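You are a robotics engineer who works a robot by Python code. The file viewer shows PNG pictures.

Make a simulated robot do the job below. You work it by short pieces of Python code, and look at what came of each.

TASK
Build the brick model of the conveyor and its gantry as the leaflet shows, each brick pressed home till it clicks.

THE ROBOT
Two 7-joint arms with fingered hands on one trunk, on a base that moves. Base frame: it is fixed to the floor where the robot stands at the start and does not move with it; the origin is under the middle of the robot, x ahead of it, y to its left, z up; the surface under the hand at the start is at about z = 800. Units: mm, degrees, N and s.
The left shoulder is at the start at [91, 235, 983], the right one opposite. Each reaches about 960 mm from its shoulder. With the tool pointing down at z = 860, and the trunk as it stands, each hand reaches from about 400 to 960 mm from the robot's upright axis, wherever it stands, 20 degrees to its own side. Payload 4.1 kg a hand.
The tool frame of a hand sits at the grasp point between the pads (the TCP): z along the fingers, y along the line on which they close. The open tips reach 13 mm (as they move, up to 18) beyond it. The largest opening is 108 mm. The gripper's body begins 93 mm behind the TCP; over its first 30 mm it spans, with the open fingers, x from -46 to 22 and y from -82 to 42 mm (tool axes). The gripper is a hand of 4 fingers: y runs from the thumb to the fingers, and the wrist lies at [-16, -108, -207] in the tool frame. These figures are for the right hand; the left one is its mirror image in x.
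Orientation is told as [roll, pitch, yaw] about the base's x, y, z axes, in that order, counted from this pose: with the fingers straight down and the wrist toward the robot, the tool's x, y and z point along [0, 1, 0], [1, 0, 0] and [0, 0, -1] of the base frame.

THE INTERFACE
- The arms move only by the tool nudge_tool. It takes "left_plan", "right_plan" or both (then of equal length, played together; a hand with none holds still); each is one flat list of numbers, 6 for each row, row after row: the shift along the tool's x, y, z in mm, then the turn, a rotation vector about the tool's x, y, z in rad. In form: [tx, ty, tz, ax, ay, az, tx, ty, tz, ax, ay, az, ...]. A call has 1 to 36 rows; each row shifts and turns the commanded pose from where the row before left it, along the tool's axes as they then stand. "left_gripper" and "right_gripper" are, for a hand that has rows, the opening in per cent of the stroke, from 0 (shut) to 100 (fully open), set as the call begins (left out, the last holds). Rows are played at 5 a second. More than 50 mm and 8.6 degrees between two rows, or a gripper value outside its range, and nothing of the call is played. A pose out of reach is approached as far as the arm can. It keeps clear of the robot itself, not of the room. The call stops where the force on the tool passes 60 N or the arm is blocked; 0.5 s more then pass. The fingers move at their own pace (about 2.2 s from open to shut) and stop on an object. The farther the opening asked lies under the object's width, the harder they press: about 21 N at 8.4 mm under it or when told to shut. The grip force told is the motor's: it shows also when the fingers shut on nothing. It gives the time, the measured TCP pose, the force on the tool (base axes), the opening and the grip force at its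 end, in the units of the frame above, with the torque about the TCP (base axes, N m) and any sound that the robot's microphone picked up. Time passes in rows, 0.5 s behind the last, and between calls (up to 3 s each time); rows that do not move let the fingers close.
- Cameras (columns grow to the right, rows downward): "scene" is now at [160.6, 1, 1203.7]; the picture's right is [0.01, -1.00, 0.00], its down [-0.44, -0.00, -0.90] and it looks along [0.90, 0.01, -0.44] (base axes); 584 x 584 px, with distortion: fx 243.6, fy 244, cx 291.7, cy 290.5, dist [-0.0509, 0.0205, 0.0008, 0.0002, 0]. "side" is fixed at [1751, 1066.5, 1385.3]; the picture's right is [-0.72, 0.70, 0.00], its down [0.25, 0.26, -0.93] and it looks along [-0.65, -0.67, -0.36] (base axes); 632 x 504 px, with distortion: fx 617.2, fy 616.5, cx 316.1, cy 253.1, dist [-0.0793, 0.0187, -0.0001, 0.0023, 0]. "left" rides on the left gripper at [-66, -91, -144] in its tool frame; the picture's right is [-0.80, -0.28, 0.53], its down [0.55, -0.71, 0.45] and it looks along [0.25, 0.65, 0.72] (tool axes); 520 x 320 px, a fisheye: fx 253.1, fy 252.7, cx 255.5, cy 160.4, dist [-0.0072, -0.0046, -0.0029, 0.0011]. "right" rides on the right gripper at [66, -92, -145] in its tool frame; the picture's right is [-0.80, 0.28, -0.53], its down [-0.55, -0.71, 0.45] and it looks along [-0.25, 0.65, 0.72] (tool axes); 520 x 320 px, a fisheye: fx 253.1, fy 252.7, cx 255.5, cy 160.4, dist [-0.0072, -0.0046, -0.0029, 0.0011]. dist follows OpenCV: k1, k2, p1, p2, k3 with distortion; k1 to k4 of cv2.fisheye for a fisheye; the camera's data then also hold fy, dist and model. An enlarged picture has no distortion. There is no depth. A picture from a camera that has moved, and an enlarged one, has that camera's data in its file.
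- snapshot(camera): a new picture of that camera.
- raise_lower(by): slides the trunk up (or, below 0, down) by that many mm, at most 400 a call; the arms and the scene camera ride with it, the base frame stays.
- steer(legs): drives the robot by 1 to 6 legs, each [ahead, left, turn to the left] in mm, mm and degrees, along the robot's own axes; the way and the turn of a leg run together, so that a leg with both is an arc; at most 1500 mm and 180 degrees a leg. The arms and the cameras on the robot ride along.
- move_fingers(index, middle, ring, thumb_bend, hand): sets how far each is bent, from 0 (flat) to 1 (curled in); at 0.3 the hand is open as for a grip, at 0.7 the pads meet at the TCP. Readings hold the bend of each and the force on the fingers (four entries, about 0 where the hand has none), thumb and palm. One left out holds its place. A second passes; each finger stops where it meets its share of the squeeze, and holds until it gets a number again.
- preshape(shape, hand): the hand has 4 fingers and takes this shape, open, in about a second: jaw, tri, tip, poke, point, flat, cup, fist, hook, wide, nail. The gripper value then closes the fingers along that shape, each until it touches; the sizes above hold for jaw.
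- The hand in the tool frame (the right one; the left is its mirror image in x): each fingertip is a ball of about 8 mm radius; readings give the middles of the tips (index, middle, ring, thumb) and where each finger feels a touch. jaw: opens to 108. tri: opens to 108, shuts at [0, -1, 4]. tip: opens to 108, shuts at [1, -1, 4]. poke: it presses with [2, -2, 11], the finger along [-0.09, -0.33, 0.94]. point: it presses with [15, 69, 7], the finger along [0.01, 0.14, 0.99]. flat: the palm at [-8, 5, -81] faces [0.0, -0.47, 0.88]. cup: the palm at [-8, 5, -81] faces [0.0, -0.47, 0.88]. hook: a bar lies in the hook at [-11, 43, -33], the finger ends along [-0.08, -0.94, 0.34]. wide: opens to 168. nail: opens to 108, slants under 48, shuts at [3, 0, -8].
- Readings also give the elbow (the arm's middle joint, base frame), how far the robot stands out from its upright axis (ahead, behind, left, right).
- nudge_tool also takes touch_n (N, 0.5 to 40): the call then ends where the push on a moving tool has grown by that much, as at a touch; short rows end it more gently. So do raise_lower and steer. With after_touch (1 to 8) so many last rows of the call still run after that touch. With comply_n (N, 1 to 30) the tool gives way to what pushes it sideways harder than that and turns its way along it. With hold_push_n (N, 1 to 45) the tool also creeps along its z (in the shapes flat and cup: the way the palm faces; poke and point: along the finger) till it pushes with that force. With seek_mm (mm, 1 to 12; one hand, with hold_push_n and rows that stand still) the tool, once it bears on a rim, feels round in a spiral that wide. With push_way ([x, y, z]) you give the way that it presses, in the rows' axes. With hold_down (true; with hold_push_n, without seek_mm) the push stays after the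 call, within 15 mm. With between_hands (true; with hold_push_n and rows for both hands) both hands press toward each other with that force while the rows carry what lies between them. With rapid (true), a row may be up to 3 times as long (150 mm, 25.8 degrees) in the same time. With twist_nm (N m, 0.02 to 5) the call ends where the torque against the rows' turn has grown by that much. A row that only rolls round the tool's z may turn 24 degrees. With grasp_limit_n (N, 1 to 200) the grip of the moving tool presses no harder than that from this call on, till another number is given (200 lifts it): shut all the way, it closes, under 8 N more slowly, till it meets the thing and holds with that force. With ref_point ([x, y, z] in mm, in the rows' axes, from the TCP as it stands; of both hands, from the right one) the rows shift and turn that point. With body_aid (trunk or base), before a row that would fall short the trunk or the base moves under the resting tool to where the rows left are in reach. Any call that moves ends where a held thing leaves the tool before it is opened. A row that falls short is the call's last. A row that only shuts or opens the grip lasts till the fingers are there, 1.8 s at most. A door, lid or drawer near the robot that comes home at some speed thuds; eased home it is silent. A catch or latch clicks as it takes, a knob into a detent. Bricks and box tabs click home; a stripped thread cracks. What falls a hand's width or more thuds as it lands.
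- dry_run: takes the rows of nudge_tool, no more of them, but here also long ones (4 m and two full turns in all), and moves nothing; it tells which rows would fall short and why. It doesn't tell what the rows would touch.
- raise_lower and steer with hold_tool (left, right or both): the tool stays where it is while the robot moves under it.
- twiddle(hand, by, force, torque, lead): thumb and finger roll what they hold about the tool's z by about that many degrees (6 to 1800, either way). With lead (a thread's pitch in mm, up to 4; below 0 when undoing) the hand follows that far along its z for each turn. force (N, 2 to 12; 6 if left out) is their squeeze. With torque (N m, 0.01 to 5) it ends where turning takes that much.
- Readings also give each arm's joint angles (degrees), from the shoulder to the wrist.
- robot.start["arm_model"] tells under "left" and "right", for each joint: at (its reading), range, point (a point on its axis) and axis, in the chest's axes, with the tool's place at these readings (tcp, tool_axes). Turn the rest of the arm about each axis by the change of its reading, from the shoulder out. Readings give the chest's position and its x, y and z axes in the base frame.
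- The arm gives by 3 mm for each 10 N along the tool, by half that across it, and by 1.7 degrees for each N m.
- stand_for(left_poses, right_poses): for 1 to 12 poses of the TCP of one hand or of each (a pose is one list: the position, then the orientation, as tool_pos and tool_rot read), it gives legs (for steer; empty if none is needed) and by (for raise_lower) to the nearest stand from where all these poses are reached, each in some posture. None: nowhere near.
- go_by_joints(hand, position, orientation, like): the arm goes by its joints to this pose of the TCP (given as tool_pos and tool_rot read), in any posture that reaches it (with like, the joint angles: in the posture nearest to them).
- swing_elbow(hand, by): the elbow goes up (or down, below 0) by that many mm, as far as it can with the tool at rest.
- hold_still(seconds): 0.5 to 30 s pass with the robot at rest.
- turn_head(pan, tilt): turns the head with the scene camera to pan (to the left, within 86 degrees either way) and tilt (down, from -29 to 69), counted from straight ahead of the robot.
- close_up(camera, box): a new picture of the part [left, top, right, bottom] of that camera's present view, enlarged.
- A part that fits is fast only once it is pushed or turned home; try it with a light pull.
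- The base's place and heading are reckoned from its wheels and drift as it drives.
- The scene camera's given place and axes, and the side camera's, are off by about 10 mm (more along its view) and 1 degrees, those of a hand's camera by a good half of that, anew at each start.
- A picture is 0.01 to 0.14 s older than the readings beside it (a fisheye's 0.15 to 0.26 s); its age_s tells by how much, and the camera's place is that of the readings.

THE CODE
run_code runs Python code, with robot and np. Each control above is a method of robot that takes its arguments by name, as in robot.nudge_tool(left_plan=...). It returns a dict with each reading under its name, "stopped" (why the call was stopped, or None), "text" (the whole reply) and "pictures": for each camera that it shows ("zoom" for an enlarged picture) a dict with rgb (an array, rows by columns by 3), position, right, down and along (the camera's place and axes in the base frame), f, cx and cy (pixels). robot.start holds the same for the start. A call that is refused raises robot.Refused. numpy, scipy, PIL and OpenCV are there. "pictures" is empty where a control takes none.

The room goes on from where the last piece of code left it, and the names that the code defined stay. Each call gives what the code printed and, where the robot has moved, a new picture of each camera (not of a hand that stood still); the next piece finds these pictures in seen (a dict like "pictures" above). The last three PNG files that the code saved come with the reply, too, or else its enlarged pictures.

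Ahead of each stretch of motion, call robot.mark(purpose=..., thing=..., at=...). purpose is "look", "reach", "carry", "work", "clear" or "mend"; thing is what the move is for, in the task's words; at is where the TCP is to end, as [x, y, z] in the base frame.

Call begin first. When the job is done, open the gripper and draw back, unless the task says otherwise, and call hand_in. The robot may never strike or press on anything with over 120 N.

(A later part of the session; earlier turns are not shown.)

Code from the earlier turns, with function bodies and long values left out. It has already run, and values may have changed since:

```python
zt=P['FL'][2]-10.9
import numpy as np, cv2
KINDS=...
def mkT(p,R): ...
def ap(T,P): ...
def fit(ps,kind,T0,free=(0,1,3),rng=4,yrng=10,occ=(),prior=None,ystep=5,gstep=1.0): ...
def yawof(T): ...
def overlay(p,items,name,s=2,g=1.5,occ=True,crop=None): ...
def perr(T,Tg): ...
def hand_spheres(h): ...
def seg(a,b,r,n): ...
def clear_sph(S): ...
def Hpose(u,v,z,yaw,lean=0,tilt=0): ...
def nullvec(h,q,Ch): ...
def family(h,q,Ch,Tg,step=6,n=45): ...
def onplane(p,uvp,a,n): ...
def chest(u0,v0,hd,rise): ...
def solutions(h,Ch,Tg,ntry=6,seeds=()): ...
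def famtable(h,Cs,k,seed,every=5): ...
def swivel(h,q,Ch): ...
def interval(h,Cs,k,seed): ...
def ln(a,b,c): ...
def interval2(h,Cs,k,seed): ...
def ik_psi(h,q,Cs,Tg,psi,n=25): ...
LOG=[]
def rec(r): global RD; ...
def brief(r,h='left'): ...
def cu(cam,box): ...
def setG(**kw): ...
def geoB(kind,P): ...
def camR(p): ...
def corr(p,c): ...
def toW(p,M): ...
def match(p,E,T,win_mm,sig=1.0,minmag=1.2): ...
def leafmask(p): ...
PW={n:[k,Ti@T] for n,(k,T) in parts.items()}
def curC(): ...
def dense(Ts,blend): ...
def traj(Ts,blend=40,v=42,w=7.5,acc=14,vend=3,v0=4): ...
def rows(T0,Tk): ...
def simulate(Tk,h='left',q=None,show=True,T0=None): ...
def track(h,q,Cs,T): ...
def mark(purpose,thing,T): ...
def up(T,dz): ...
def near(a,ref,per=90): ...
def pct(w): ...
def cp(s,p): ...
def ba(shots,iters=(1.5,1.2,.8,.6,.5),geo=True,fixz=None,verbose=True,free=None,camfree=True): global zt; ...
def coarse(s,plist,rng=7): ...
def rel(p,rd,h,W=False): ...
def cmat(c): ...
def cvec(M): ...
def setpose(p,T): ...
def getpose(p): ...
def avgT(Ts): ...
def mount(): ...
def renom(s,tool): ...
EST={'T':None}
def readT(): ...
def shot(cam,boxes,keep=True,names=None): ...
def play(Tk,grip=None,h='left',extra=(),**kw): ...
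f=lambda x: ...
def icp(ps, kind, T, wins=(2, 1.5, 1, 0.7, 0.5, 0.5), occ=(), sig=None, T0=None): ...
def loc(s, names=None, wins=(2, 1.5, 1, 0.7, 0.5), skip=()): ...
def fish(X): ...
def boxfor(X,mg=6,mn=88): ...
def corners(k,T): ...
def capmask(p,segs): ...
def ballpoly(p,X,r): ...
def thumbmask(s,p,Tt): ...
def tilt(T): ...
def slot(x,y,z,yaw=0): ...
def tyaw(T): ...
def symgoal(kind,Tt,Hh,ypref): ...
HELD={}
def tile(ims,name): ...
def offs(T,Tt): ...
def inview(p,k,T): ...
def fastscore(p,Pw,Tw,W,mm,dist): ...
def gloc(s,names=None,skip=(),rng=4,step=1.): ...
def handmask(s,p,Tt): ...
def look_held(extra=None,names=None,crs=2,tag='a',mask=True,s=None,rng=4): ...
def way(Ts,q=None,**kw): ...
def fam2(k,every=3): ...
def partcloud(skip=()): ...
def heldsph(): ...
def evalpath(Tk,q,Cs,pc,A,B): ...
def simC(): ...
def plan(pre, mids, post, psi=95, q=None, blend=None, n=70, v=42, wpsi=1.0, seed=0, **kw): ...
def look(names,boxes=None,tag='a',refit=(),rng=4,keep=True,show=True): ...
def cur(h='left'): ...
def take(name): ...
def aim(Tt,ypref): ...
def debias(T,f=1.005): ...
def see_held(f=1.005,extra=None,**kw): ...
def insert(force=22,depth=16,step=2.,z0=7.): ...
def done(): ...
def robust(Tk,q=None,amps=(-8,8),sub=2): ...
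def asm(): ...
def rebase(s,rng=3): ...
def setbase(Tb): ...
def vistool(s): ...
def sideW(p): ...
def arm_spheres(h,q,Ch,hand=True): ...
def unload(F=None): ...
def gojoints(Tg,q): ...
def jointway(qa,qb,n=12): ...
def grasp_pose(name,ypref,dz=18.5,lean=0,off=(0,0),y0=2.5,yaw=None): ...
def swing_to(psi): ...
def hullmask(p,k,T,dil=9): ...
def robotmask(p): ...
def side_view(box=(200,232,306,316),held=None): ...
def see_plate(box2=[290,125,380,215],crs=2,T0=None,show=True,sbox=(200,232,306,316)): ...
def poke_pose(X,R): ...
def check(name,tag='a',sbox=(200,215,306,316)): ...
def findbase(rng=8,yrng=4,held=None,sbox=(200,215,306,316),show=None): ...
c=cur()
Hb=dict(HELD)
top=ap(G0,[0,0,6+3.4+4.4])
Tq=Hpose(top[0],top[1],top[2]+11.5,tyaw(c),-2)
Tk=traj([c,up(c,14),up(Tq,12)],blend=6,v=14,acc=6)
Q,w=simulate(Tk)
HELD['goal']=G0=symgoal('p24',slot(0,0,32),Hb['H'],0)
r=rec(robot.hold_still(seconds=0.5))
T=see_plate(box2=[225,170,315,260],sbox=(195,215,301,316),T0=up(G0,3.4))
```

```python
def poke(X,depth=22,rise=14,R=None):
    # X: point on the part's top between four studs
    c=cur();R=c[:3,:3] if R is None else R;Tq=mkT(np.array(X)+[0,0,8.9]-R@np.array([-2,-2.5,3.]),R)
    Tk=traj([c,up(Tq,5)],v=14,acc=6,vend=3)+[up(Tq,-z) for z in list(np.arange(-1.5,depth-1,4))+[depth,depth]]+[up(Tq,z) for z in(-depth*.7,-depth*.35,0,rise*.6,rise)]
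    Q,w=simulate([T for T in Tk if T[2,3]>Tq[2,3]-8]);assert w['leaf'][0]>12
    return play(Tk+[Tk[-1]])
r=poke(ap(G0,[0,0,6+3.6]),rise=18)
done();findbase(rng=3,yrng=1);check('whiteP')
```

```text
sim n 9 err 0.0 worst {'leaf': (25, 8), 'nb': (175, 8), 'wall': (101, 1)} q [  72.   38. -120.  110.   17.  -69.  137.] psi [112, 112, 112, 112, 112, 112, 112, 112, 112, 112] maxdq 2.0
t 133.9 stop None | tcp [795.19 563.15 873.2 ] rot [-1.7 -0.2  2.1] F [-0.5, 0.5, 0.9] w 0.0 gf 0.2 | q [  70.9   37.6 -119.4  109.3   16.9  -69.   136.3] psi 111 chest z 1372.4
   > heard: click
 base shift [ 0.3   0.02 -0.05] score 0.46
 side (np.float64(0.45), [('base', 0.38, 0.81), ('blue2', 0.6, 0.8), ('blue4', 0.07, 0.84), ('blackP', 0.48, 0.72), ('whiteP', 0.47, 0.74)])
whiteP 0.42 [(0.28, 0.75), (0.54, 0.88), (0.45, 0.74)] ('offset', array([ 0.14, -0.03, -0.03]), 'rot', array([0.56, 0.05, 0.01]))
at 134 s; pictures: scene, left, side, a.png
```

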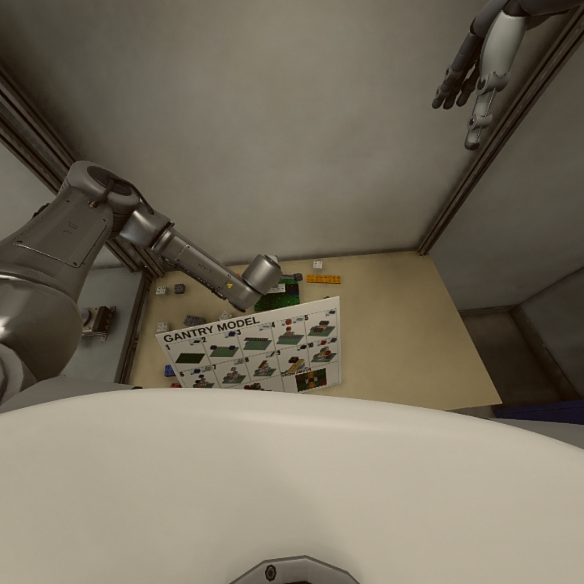

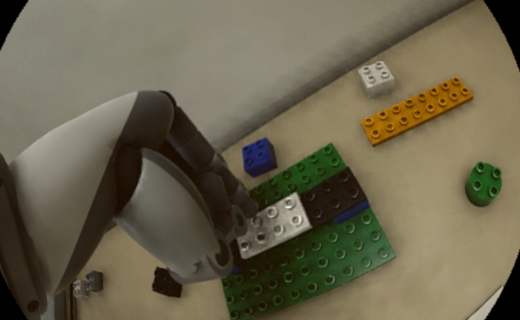

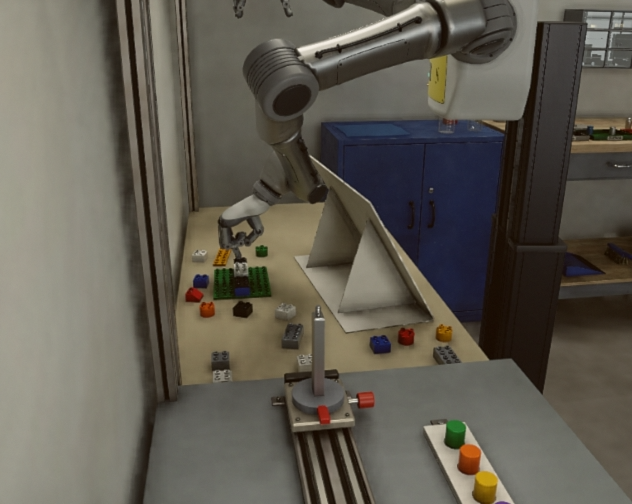

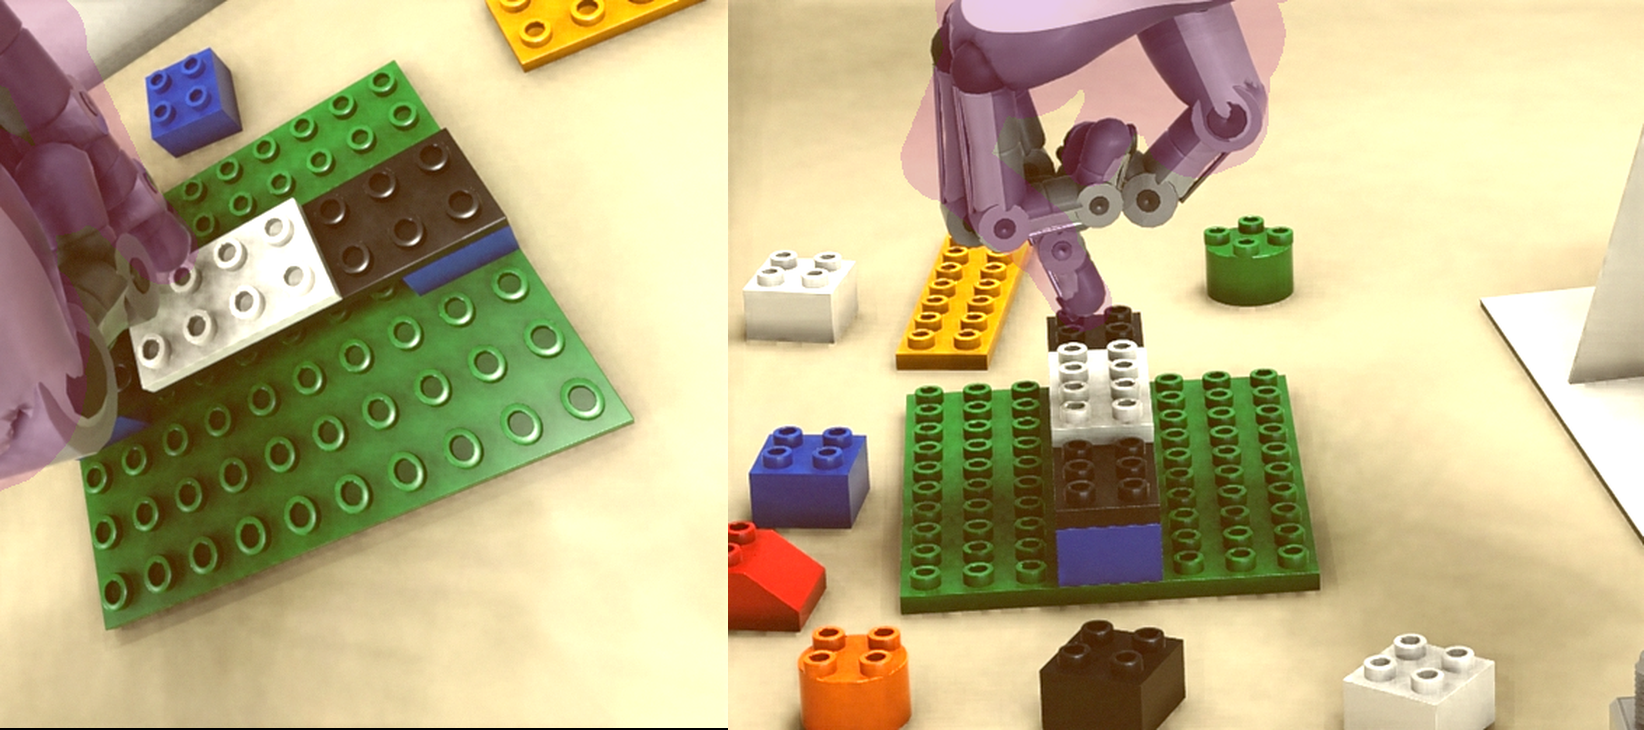

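```python
c=cur();Tg=grasp_pose('orange',-50,dz=18,yaw=-50)
Tk,q1,cl=plan([c],[(835,660,872,-25)],[up(Tg,42),Tg],psi=120,n=60,wpsi=.02,wj=0,blend=[60,22]);m=robust(Tk)
if m>15 and cl['parts']>10:
    mark('reach','orange round brick',Tg);r=rec(robot.preshape(shape='tri',hand='left'));print(r['left_fingertips'])
    r=play(Tk+[Tk[-1]],grip=pct(47));print(r['left_fingertips'])
    s=look(None,boxes=[boxfor(corners(*PW['orange'])),boxfor(corners(*PW['black'])),boxfor(corners(*PW['base']))],refit=['orange'])
    print('in tool',(np.linalg.inv(cur())@PW['orange'][1])[:3,3])
```

```text
grasp orange yaw -50 width across 45 [870.63 708.48 819.09]
plan n 12 x [ 0.8 -0.3 -0.5  0.5 -1.1  0.3] clear {'leaf': 36, 'nb': 136, 'wall': 18, 'parts': 18} err 0.0 psi 115 J6max -1 dq 13 q [  55.   55. -106.   78.  -25.   -1.  108.]
 robust (leaf,nb,wall,psi,J6) [(28, 143, 18, 115, -2), (34, 131, 18, 115, 1)]
[[-7.7, 53.0, 6.1], [11.4, 55.6, 4.9], [26.5, -8.3, -59.2], [7.1, -56.9, 3.2]]
t 137.8 stop None | tcp [868.83 706.14 819.  ] rot [ -0.1   0.  -49.8] F [0.1, -0.4, -1.2] w 47.6 gf 0.0 | q [  54.6   55.3 -106.    78.8  -23.    -1.5  105.3] psi 115 chest z 1370.2
[[-9.3, 31.2, 3.9], [9.2, 31.0, 3.9], [26.7, -7.8, -59.1], [2.9, -31.7, 3.4]]
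  refit orange [-0.04 -0.1 ] -0.1 [(0.81, 0.96)]
 loc (np.float64(0.51), [('orange', 0.85, 0.95), ('black', 0.86, 0.89), ('white1', 0.36, 0.7), ('blue1', 0.37, 0.86), ('green', 0.35, 0.87), ('yellowP', 0.33, 0.72), ('base', 0.3, 0.85), ('blue2', 0.63, 0.83), ('blue4', 0.35, 0.59), ('blackP', 0.36, 0.68), ('whiteP', 0.39, 0.81)]) vis-est [-0.1  -0.06 -0.4 ] vis-read [ 1.7   2.28 -0.31]
in tool [ 0.37 -2.37 17.61]
at 138 s; pictures: scene, left, side, a.png
```

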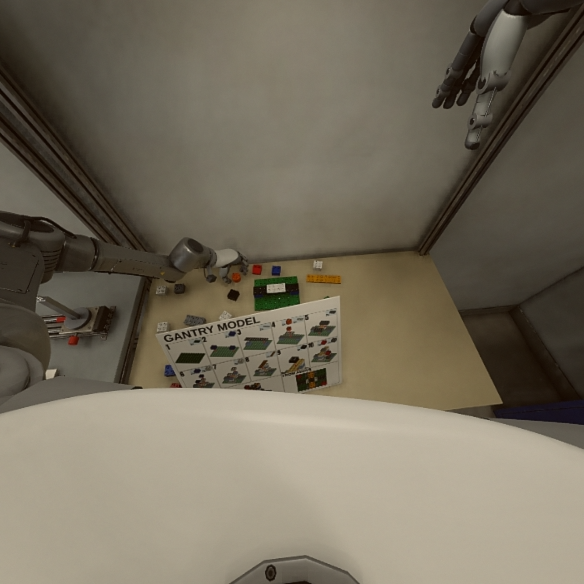

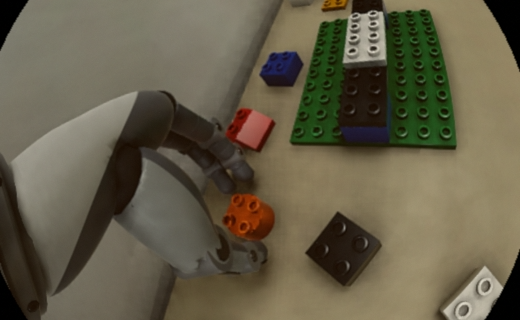

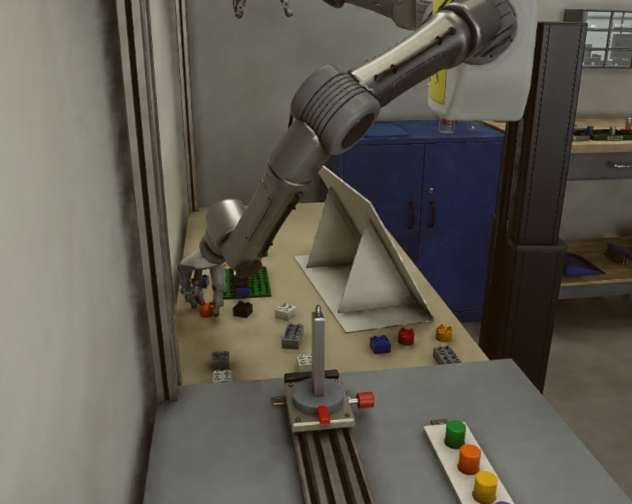

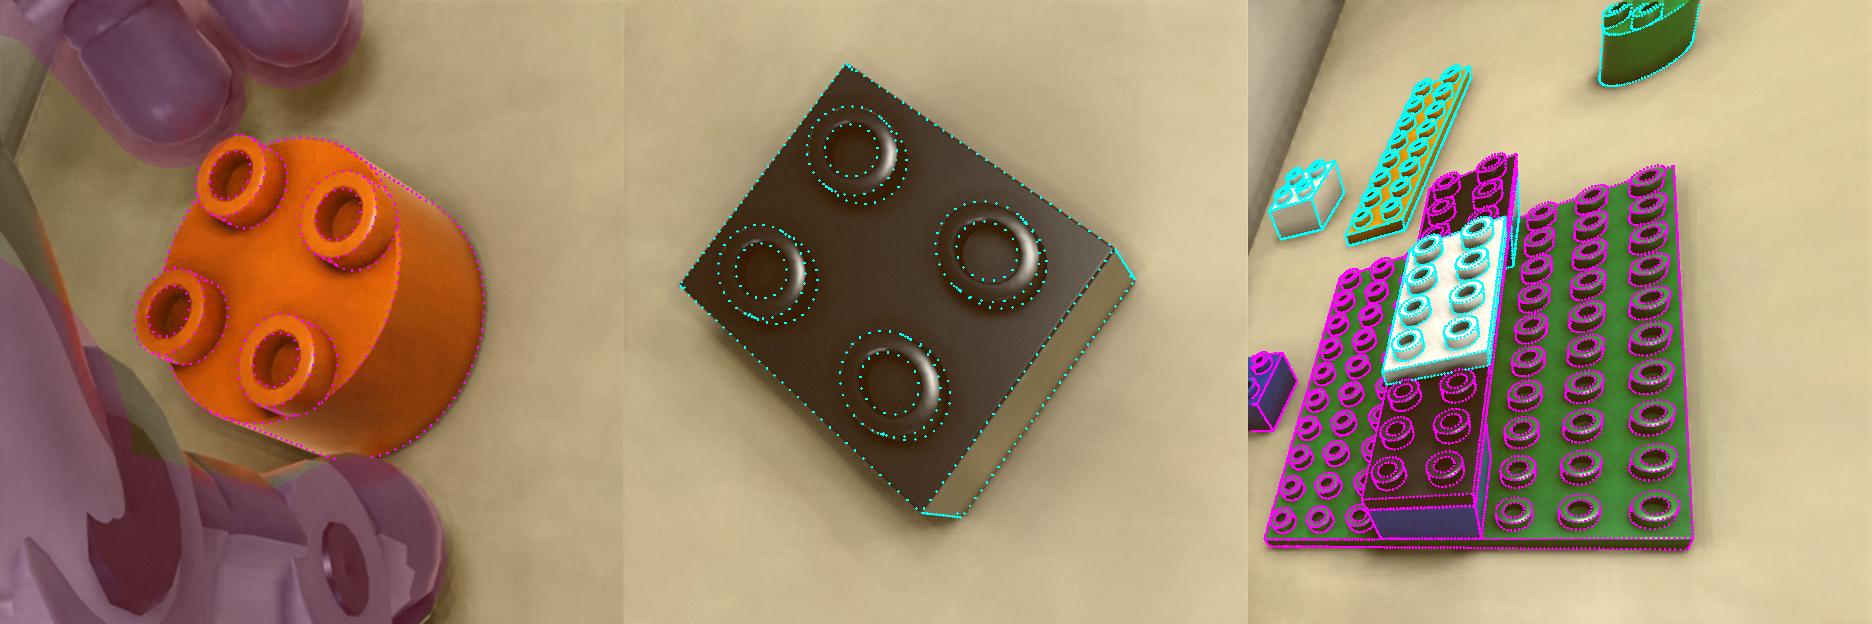

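```python
def carry(name,label,Tt,ypref,mids,lift=55,hover=11,psi=110,n=60,top=30,blend=None,go=True,minc=15,wpsi=.05,**kw):
    if HELD.get('name')!=name: take(name)
    HELD['label']=label;Tp=aim(Tt,ypref);c=cur();print(' place at',Tp[:3,3],'yaw',round(tyaw(Tp),1))
    Tk,q1,cl=plan([c,up(c,lift)],mids,[up(Tp,top),up(Tp,hover)],psi=psi,n=n,wpsi=wpsi,wj=0,blend=blend or [25]+[80]*len(mids)+[16],**kw);m=robust(Tk)
    if go and m>=minc and cl['parts']>7:
        mark('carry',label,Tp);r=play([c]+Tk+[Tk[-1]],grip=0);print(r['left_finger forces'],r.get('left_touch'))
        if r['stopped'] is None: return see_both()
    else: print('NOT RUN');return Tk
def see_both(crs=3,T0=None,sbox=(195,205,306,316),side=True,yr=5,tag='a'):
    k=HELD['kind'];Tb=cur()@HELD['H'] if T0 is None else T0
    s=shot('left',[boxfor(corners(k,Tb)),boxfor(corners(*PW['base']))],keep=False)
    s['c']=cvec(np.linalg.inv(s['tool']@mount())@cur()@mount())*.6;Tv=vistool(s);T=Tv@HELD['H'] if T0 is None else T0
    for p in s['pics']: q=cp(s,p);p['mask']=hullmask(q,k,T)|handmask(s,q,Tv)
    st=gloc(s,names=asm(),rng=4);Tv=vistool(s);print(' loc',st[0],[x[2] for x in st[1]],'vis-est',Tv[:3,3]-cur()[:3,3],'vis-read',Tv[:3,3]-readT()[:3,3]);EST['T']=Tv;T=Tv@HELD['H'] if T0 is None else T0
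    p=cp(s,s['pics'][0]);p['mask']=thumbmask(s,p,Tv);occ=[PW[n] for n in asm()]
    T1,sc=fit(p,k,T,rng=crs,yrng=yr,free=(0,1,2,3,4,5),occ=occ);T1,s1,sd=icp([p],k,T1,wins=(1,.7,.5,.5),occ=occ);T2=debias(T1,1.003)
    print(' hand',round(sc,2),s1,offs(T2,HELD['goal']));ims=[overlay(p,[(k,T1)],None,s=1.2,g=1.9),overlay(cp(s,s['pics'][1]),[PW[n] for n in asm()],None,s=1.2,g=1.7)]
    if side:
        sv=side_view(sbox,held=(k,T2));T3,s3,sd=icp([p,sv],k,T2,wins=(.8,.6,.5),occ=occ);print(' both',s3,offs(T3,HELD['goal']));ims.append(overlay(sv,[(k,T3)],None,s=1.25,g=2));HELD['both']=T3
    tile(ims,tag+'.png');HELD['H']=np.linalg.inv(Tv)@T2;HELD['s']=s;print(' in tool',HELD['H'][:3,3]);return T2
T=carry('orange','orange round brick',slot(0,0,38.4),-45,[(840,640,885,-47)],lift=58)
```

```text
place at [795.15 562.09 857.09] yaw -42.5
plan n 9 x [-0.1 -0.  -0.1  0.  -0.1 -0.2] clear {'leaf': 72, 'nb': 137, 'wall': 18, 'parts': 24} err 0.0 psi 123 J6max -2 dq 8 q [  75.   43. -128.  102.   -7.  -33.  118.]
 robust (leaf,nb,wall,psi,J6) [(72, 140, 18, 119, -34), (72, 131, 18, 127, -33)]
t 141.3 stop None | tcp [791.63 561.25 870.3 ] rot [ -0.1   0.2 -42.6] F [-0.4, 0.4, -1.2] w 21.5 gf 20.7 | q [  75.3   43.  -128.1  102.4   -7.9  -33.5  118.4] psi 124 chest z 1370.5
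[9.5, 9.0, 0.0, 0.0, 19.3, 0.0] [[-7.3, 12.9, 4.6], [8.6, 13.6, 3.5], None, [1.1, -17.2, 2.5]]
 loc 0.47 [0.82, 0.88, 0.93, 0.83, 0.58, 0.63, 0.7, 0.84] vis-est [-1.11  1.26  0.52] vis-read [ 2.41  2.1  -1.69]
 hand 0.52 [(0.73, 0.92)] ('offset', array([-0.05,  0.09, 11.16]), 'rot', array([-1.1 , -0.41,  0.34]))
 side (np.float64(0.43), [('base', 0.41, 0.79), ('blue2', 0.61, 0.74), ('blue4', 0.63, 0.87), ('blackP', 0.48, 0.67), ('whiteP', 0.47, 0.61)])
 both [(0.75, 0.92), (0.6, 0.34)] ('offset', array([ 0.11,  0.1 , 11.42]), 'rot', array([-1.02, -0.38,  0.3 ]))
 in tool [ 0.17 -0.6  17.96]
at 141 s; pictures: scene, left, side
```

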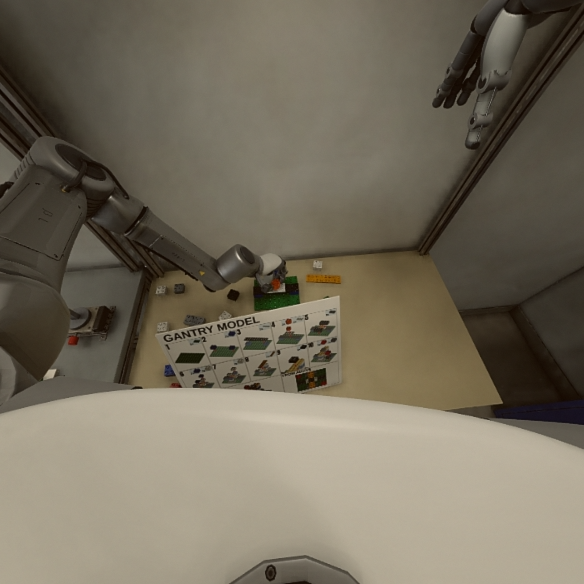

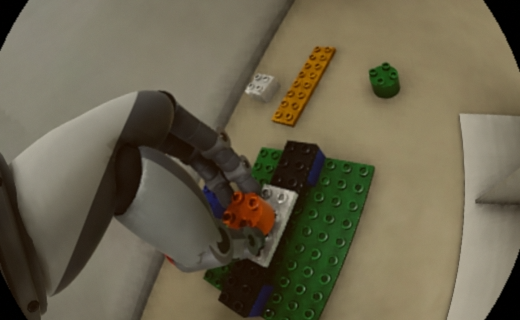

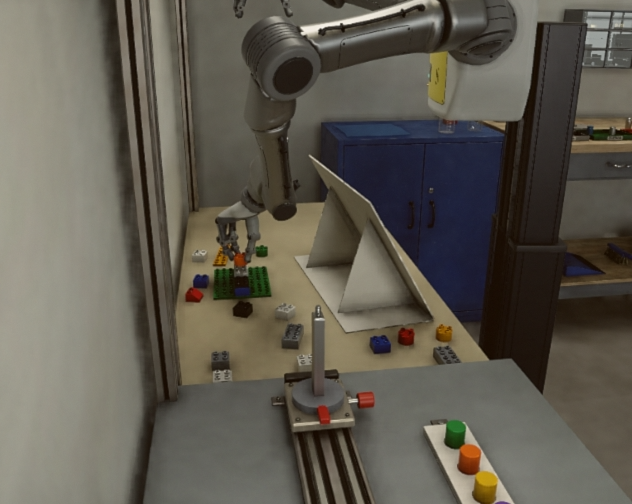

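```python
import inspect
print(HELD['goal'][:3,3], (cur()@HELD['H'])[:3,3], HELD.get('label'))
r=insert(27)
print(RD['text'][-600:] if 'text' in RD else '')
T2=see_both()
```

```text
[793.58 563.97 839.49] [793.63 563.89 850.65] orange round brick
t 144.4 stop None | tcp [793.41 559.08 853.7 ] rot [ -0.4  -1.3 -42.9] F [-0.1, 4.6, 22.7] w 23.4 gf 21.2 | q [  71.9   42.5 -126.1   98.8  -11.3  -32.2  119.1] psi 122 chest z 1370.0
   !! off by [-0.45 -4.7  10.74]
   > heard: click
ces: [0.0, 0.0, 0.0, 0.1, 0.1, 0.0]
right_fingertips: [[9.1, 61.4, 3.8], [-9.9, 62.3, 3.7], [-28.7, 62.0, 0.3], [-7.1, -61.2, 1.7]]
right_joint angles: [84.1, 68.5, -38.9, 113.9, -100.0, 101.9, -120.0]
right_elbow: [384.9, -281.0, 1473.8]
left joints allow a turn about the tool's z of: [340.0, -130.0]
trunk travel left (down, up): [-877.0, 63.0]
robot x, y, heading: [499.7, 324.3, -45.0]
stands out: [622.0, 289.0, 490.0, 587.0]
chest position: [500.3, 321.4, 1370.0]
chest axes: [[0.7062, -0.708, -0.0017], [0.708, 0.7062, 0.0003], [0.0009, -0.0014, 1.0]]
head pan, tilt: [4.9, 58.0]
heard: click
 loc 0.47 [0.83, 0.9, 0.97, 0.81, 0.55, 0.62, 0.73, 0.84] vis-est [ 0.63 -0.27 -0.07] vis-read [ 2.53  2.83 -1.17]
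 hand 0.5 [(0.83, 0.92)] ('offset', array([-0.72,  0.38, -0.99]), 'rot', array([ 0.7,  0.2, -0.3]))
 side (np.float64(0.42), [('base', 0.41, 0.78), ('blue2', 0.72, 0.74), ('blackP', 0.5, 0.63), ('whiteP', 0.47, 0.69)])
 both [(0.83, 0.91), (0.67, 0.5)] ('offset', array([-0.31,  0.35, -0.49]), 'rot', array([ 0.7 ,  0.15, -0.29]))
 in tool [ 0.24 -2.64 13.98]
at 144 s; pictures: scene, left, side
```

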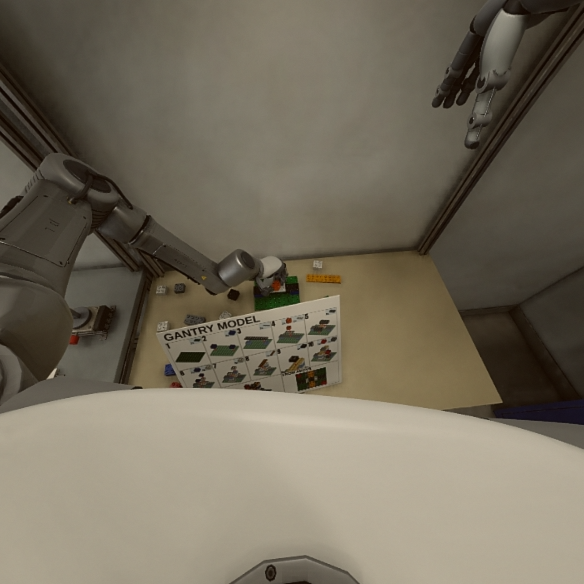

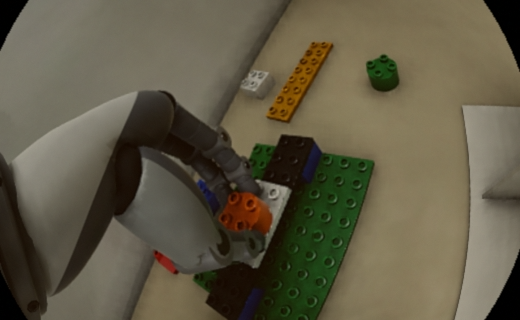

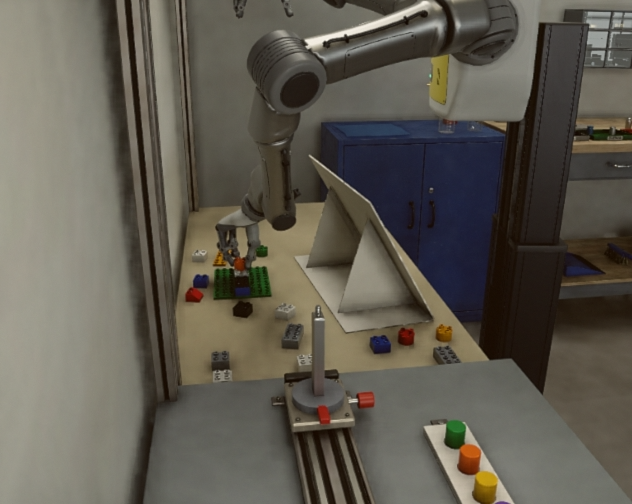

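```python
print(RD['left_fingertips'],RD['left_finger bends'] if 'left_finger bends' in RD else [k for k in RD.keys()])
for l in LOG[-25:]:
    print(l['clock'],l['left_grip_width'],l['left_fingertips'],l['left_wrist_force'])
import dis
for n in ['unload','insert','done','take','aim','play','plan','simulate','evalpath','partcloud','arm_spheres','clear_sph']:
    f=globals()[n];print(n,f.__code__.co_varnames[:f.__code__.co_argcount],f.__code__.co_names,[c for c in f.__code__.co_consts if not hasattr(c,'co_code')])
print(KINDS)
for n,(k,T) in PW.items(): print(n,k,T[:3,3],round(yawof(T),1))
```

```text
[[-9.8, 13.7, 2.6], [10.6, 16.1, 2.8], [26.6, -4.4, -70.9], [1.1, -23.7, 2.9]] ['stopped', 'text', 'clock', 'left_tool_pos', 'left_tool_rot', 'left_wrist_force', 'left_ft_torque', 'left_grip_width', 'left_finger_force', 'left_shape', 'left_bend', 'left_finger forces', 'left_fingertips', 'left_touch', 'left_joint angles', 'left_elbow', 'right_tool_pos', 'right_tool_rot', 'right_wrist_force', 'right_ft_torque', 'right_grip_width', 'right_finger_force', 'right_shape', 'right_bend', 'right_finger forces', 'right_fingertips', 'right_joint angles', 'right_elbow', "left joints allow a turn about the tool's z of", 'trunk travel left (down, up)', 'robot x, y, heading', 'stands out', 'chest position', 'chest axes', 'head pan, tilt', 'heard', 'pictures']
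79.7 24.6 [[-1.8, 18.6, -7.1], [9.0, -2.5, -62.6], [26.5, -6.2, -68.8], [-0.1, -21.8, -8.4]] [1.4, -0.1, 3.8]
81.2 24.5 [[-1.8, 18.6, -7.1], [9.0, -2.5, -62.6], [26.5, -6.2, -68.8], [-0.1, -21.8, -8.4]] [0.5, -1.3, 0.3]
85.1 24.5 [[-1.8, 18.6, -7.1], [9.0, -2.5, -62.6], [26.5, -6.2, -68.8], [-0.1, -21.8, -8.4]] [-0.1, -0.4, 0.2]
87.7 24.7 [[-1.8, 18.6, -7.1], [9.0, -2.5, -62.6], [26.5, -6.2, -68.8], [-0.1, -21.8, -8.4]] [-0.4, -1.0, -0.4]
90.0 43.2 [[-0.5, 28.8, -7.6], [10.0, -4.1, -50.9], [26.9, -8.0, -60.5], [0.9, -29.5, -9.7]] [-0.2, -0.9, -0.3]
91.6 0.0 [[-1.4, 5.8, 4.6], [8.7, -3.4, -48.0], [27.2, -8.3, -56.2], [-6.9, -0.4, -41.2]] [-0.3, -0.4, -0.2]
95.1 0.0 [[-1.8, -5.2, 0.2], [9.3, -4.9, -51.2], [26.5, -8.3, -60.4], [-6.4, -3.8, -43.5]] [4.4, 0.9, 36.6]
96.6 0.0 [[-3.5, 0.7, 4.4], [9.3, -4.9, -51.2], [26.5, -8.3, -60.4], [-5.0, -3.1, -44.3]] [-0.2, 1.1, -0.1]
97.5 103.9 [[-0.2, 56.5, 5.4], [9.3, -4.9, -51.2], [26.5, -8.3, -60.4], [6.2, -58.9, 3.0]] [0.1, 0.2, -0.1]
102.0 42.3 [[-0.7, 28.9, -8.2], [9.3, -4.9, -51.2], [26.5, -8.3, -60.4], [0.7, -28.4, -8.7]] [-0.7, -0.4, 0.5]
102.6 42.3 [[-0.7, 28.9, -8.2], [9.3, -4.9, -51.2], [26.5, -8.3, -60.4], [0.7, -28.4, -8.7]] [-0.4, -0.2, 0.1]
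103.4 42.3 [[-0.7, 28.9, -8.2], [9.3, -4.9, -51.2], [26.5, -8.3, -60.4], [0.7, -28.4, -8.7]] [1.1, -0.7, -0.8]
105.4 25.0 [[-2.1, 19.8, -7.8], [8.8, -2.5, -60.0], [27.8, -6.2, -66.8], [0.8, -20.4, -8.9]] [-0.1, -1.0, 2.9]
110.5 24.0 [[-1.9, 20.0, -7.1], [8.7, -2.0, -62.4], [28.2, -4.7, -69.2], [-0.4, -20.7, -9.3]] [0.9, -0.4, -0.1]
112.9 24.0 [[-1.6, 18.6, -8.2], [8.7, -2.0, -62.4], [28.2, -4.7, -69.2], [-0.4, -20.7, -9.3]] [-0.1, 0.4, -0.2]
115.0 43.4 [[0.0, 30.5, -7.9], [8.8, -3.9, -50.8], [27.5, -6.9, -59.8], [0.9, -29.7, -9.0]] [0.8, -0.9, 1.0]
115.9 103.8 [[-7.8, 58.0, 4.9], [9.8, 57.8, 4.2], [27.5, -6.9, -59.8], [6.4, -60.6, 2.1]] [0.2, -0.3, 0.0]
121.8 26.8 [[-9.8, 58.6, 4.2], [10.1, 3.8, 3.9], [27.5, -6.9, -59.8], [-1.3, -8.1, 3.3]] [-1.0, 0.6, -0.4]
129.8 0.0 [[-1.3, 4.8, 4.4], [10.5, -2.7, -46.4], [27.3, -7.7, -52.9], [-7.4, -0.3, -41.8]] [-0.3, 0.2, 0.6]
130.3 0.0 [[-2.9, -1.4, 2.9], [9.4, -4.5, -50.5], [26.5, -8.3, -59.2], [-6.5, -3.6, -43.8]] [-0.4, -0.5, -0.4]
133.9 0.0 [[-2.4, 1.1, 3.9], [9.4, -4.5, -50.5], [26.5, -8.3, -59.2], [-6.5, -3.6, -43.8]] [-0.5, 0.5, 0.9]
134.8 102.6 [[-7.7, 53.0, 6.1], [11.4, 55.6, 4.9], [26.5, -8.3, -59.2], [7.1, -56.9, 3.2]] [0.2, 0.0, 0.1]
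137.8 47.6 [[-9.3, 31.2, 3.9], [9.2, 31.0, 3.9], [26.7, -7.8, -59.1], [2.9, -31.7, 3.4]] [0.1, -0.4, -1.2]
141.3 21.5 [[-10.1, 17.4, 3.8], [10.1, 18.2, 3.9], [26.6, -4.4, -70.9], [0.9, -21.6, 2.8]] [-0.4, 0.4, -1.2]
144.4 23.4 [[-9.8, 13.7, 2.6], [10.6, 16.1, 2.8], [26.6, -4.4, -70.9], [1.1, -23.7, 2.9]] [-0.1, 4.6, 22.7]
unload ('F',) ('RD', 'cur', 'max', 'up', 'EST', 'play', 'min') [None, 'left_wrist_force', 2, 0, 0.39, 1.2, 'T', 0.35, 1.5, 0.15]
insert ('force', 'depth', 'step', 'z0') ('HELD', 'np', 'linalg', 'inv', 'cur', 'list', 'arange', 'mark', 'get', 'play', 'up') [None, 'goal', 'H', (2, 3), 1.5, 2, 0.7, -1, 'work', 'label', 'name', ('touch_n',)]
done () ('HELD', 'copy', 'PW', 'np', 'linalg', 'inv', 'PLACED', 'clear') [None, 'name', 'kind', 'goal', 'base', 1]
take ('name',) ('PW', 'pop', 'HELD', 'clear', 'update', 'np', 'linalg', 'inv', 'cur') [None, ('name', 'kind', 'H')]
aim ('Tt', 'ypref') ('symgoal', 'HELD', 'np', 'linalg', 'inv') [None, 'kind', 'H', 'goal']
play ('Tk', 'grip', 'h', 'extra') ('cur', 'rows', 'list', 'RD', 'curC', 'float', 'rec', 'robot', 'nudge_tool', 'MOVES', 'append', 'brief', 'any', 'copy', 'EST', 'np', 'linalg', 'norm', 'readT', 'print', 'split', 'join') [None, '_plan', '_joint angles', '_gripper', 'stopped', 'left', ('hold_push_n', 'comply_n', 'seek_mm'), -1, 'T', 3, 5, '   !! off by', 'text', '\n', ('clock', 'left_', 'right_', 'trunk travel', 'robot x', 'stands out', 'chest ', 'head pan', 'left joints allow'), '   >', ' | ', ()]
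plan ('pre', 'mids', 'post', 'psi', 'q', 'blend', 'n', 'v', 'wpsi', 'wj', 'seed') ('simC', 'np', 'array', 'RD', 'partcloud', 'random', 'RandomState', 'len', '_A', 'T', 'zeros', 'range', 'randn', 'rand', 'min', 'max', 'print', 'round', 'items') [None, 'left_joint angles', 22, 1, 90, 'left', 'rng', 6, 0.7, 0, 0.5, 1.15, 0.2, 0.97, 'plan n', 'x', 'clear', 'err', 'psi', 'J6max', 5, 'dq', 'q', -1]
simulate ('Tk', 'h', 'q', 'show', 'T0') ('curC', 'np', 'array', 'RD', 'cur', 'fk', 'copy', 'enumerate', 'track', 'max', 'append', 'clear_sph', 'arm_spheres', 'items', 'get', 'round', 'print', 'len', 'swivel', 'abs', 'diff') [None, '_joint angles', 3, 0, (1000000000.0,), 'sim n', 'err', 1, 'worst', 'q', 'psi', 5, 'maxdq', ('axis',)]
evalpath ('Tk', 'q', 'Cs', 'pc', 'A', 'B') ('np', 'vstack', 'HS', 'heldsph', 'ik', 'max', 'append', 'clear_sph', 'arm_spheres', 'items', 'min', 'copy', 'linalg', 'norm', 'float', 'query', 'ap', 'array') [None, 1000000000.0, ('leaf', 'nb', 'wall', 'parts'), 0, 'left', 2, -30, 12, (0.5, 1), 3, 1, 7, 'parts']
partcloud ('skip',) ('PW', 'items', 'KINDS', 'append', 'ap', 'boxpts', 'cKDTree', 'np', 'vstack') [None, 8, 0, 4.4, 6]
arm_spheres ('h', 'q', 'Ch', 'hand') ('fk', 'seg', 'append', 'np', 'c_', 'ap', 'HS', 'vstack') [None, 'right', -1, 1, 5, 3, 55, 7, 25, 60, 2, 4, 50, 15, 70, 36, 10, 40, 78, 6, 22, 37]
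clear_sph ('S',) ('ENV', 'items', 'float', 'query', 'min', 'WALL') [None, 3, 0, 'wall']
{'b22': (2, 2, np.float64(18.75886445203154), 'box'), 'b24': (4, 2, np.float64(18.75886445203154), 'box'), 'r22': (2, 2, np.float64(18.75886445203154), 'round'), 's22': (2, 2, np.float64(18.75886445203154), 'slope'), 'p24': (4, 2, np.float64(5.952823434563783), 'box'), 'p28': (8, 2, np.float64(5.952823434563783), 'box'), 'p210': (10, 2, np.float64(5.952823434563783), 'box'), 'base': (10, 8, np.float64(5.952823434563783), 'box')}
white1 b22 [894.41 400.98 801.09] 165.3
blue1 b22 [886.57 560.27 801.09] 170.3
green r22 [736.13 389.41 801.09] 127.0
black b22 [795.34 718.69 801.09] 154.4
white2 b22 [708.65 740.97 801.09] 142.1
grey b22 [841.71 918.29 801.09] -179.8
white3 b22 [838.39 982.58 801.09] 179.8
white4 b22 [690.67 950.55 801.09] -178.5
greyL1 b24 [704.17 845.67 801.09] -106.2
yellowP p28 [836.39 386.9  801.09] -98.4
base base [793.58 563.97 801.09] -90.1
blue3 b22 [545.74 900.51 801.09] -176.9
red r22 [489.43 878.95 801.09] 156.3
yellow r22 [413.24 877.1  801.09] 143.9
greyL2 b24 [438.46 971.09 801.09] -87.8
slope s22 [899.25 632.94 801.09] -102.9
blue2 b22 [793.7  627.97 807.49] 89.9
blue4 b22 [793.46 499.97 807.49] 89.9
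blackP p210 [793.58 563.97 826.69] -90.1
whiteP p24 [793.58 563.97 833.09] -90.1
at 144 s; pictures: none, as the robot has not moved
```

```python
mark('clear','orange round brick',up(cur(),5))
unload();done()
Tg=grasp_pose('greyL1',-100,dz=18)
c=cur()
Tk,q1,cl=plan([c,up(c,3),up(c,45)],[Hpose(760,720,zt+110,-80)],[up(Tg,55),Tg],psi=110,n=60,wpsi=.05,wj=0,blend=[1,25,80,30]);robust(Tk)
Q,w=simulate(Tk)
```

```text
t 145.3 stop None | tcp [792.69 559.92 853.9 ] rot [ -0.3  -1.1 -43. ] F [1.2, -0.7, 3.1] w 22.2 gf 21.3 | q [  72.    42.9 -126.    99.7  -11.2  -32.7  118.8] psi 122 chest z 1369.6
 grasp greyL1 yaw -106.2 width across 64 [703.18 843.35 819.09]
Traceback (most recent call last):
  File "code83", line 5, in <module>
    Tk,q1,cl=plan([c,up(c,3),up(c,45)],[Hpose(760,720,zt+110,-80)],[up(Tg,55),Tg],psi=110,n=60,wpsi=.05,wj=0,blend=[1,25,80,30]);robust(Tk)
             ~~~~^^^^^^^^^^^^^^^^^^^^^^^^^^^^^^^^^^^^^^^^^^^^^^^^^^^^^^^^^^^^^^^^^^^^^^^^^^^^^^^^^^^^^^^^^^^^^^^^^^^^^^^^^^^^^^^
ValueError: could not broadcast input array from shape (4,3,3) into shape (3,3)
at 145 s; pictures: scene, side
```

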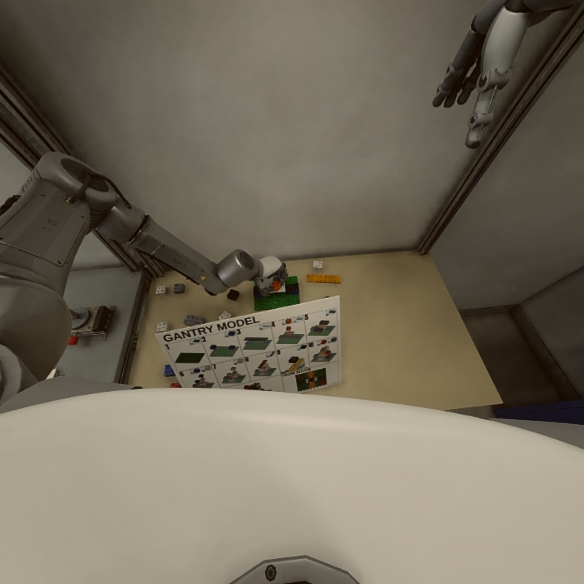

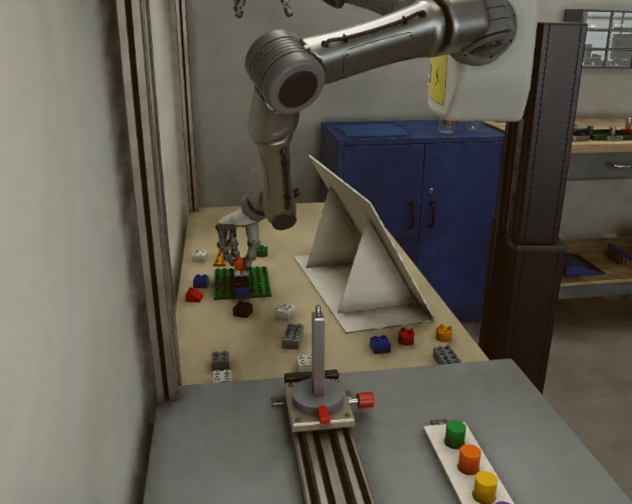

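```python
c=cur();print(c[:3,3],readT()[:3,3],c[:3,3]-readT()[:3,3])
Tk,q1,cl=plan([c,up(c,45)],[[760,720,zt+110,-80,0,0]],[up(Tg,55),Tg],psi=110,n=60,wpsi=.05,wj=0,blend=[25,80,30]);robust(Tk)
Q,w=simulate(Tk)
for T in Tk: print(T[:3,3].round(1),round(tyaw(T)))
```

```text
[795.94 561.91 853.85] [792.69 559.92 853.9 ] [ 3.24  1.99 -0.05]
plan n 14 x [-0.  -0.  -0.1  0.   0.1 -0.1] clear {'leaf': 65, 'nb': 92, 'wall': 92, 'parts': 22} err 0.0 psi 120 J6max 40 dq 10 q [ 39.  71. -93.  83. -37.  39.  58.]
 robust (leaf,nb,wall,psi,J6) [(65, 94, 92, 124, 37), (65, 91, 92, 119, 40)]
sim n 14 err 0.0 worst {'leaf': (65, 2), 'nb': (92, 13), 'wall': (92, 0)} q [ 39.  71. -93.  83. -37.  39.  58.] psi [122, 125, 124, 118, 117, 120, 120, 120] maxdq 10.0
[795.9 561.9 864.8] -43
[795.2 565.2 889.1] -43
[790.8 583.7 900.3] -48
[783.4 615.4 902.6] -55
[775.9 647.2 904.8] -63
[767.8 678.1 905.8] -70
[759.1 707.6 904.7] -78
[746.6 743.6 900.5] -85
[731.7 780.  892.4] -93
[715.9 815.  882.3] -100
[706.6 835.7 869.9] -106
[703.2 843.3 844.5] -106
[703.2 843.3 826.9] -106
[703.2 843.3 819.1] -106
at 145 s; pictures: none, as the robot has not moved
```

```python
mark('reach','dark grey 2x4 brick',Tg)
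r=play([c,up(c,3)]+Tk+[Tk[-1]],grip=pct(79));print(r['left_fingertips'],r.get('left_touch'))
look(None,boxes=[boxfor(corners(*PW['greyL1'])),boxfor(corners(*PW['white2'])),boxfor(corners(*PW['base']))],refit=['greyL1'])
```

```text
t 150.9 stop None | tcp [701.66 840.93 818.  ] rot [  -0.2    0.  -106.2] F [0.1, 0.0, -0.4] w 81.2 gf 0.1 | q [ 39.6  70.5 -94.6  82.3 -35.   38.7  56.2] psi 121 chest z 1370.4
[[-10.1, 46.6, 4.5], [10.1, 47.0, 4.0], [27.0, -8.2, -60.3], [4.9, -47.3, 3.6]] None
  refit greyL1 [-0.  0.] 0.05 [(0.67, 0.75), (0.74, 0.88)]
 loc (np.float64(0.45), [('greyL1', 0.63, 0.74), ('white2', 0.29, 0.91), ('greyL1', 0.74, 0.86), ('white2', 0.2, 0.9)]) vis-est [-0.23  0.78 -3.17] vis-read [ 1.29  3.2  -2.09]
at 151 s; pictures: scene, left, side, a.png
```

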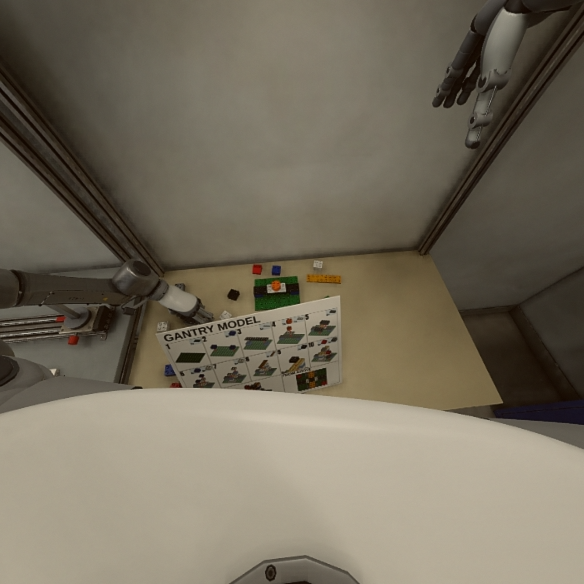

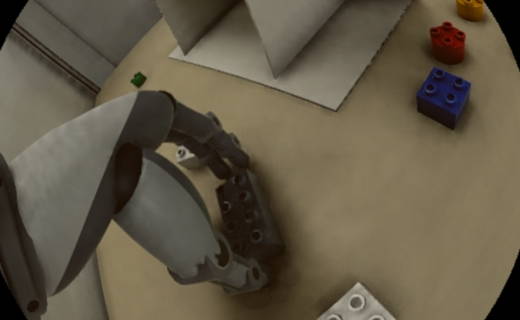

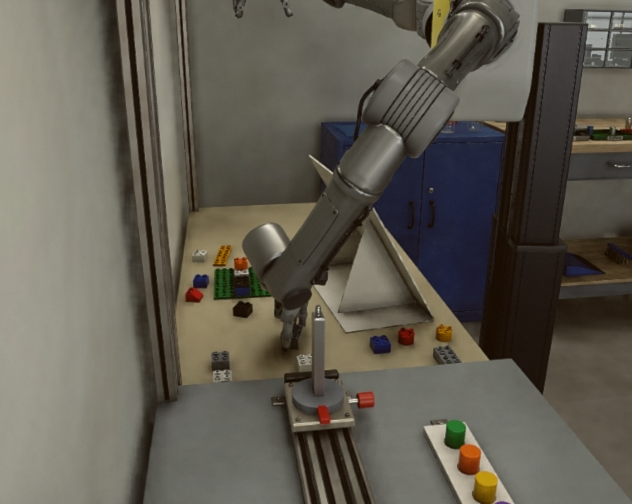

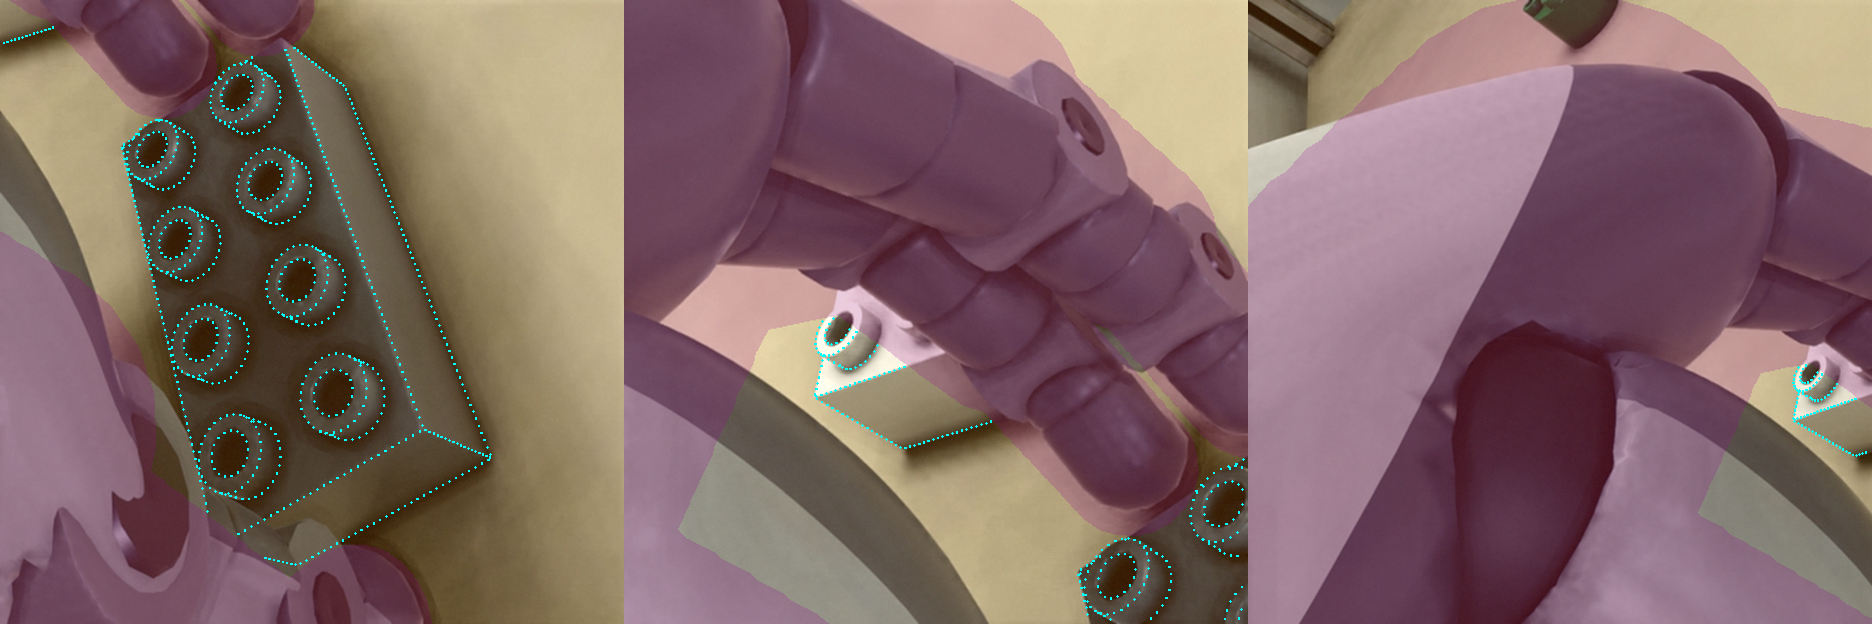

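```python
def carry2(name,label,Tt,ypref,mids,dz0=0,lift=55,hover=11,psi=110,n=60,top=30,blend=None,go=True,minc=15,minp=7,wpsi=.05,see=True,shift=None,**kw):
    c0=cur();c=up(c0,dz0)
    if shift is not None: c=c@mkT(shift,np.eye(3))
    if HELD.get('name')!=name:
        take(name);HELD['T0']=c0@HELD['H']
    HELD['H']=np.linalg.inv(c)@HELD['T0'];print(' in tool',HELD['H'][:3,3])
    HELD['label']=label;Tp=aim(Tt,ypref);print(' place at',Tp[:3,3],'yaw',round(tyaw(Tp),1))
    Tk,q1,cl=plan([c,up(c,lift)],mids,[up(Tp,top),up(Tp,hover)],psi=psi,n=n,wpsi=wpsi,wj=0,blend=blend or [25]+[80]*len(mids)+[16],**kw);m=robust(Tk)
    if go and m>=minc and cl['parts']>minp:
        mark('carry',label,Tp);r=play(([c] if (dz0 or shift is not None) else [])+[c]+Tk+[Tk[-1]],grip=0);print(r['left_finger forces'],r.get('left_touch'))
        if r['stopped'] is None and see: return see_both()
    else: print('NOT RUN');return Tk
print(cur()[:3,3]-[0,0,zt])
T2=carry2('greyL1','dark grey 2x4 brick',slot(0,48,6.4),-90,[[825,690,zt+85,-95,0,0]],dz0=4,top=40)
```

```text
[702.95 844.13  14.83]
 in tool [ 0.82 -1.79 18.83]
 place at [840.84 562.07 826.31] yaw -90.1
plan n 13 x [ 0.8  0.2 -0.2  0.3 -0.2 -0.1] clear {'leaf': 103, 'nb': 91, 'wall': 54, 'parts': 14} err 0.0 psi 106 J6max 39 dq 6 q [  61.   40. -103.   66.  -35.   26.   93.]
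 robust (leaf,nb,wall,psi,J6) [(101, 94, 56, 109, 24), (101, 87, 49, 103, 28)]
t 154.5 stop None | tcp [839.48 557.43 839.7 ] rot [ -0.3  -0.2 -90.1] F [0.1, -0.7, 0.1] w 0.0 gf 20.8 | q [  60.6   40.6 -102.5   66.9  -35.6   26.1   93.4] psi 106 chest z 1369.8
   !! off by [-1.36 -4.63  2.39]
[0.0, 0.0, 0.1, 0.0, 0.0, 0.0] None
 loc 0.5 [0.84, 0.95, 0.89, 0.81, 0.81, 0.65, 0.72, 0.83, 0.84] vis-est [ 0.08 -0.49 -0.7 ] vis-read [ 1.98  2.61 -1.8 ]
 hand 0.12 [(0.96, 0.3)] ('offset', array([ 1.07,  0.73, 10.77]), 'rot', array([0.04, 1.44, 0.15]))
 side (np.float64(0.47), [('base', 0.42, 0.81), ('blue2', 0.59, 0.8), ('blackP', 0.44, 0.75), ('whiteP', 0.42, 0.79), ('orange', 0.44, 0.62)])
 both [(1.02, 0.31), (0.62, 0.14)] ('offset', array([ 0.79,  0.65, 10.87]), 'rot', array([0.11, 1.78, 0.14]))
 in tool [ 0.95 -2.82 19.63]
at 154 s; pictures: scene, left, side
```

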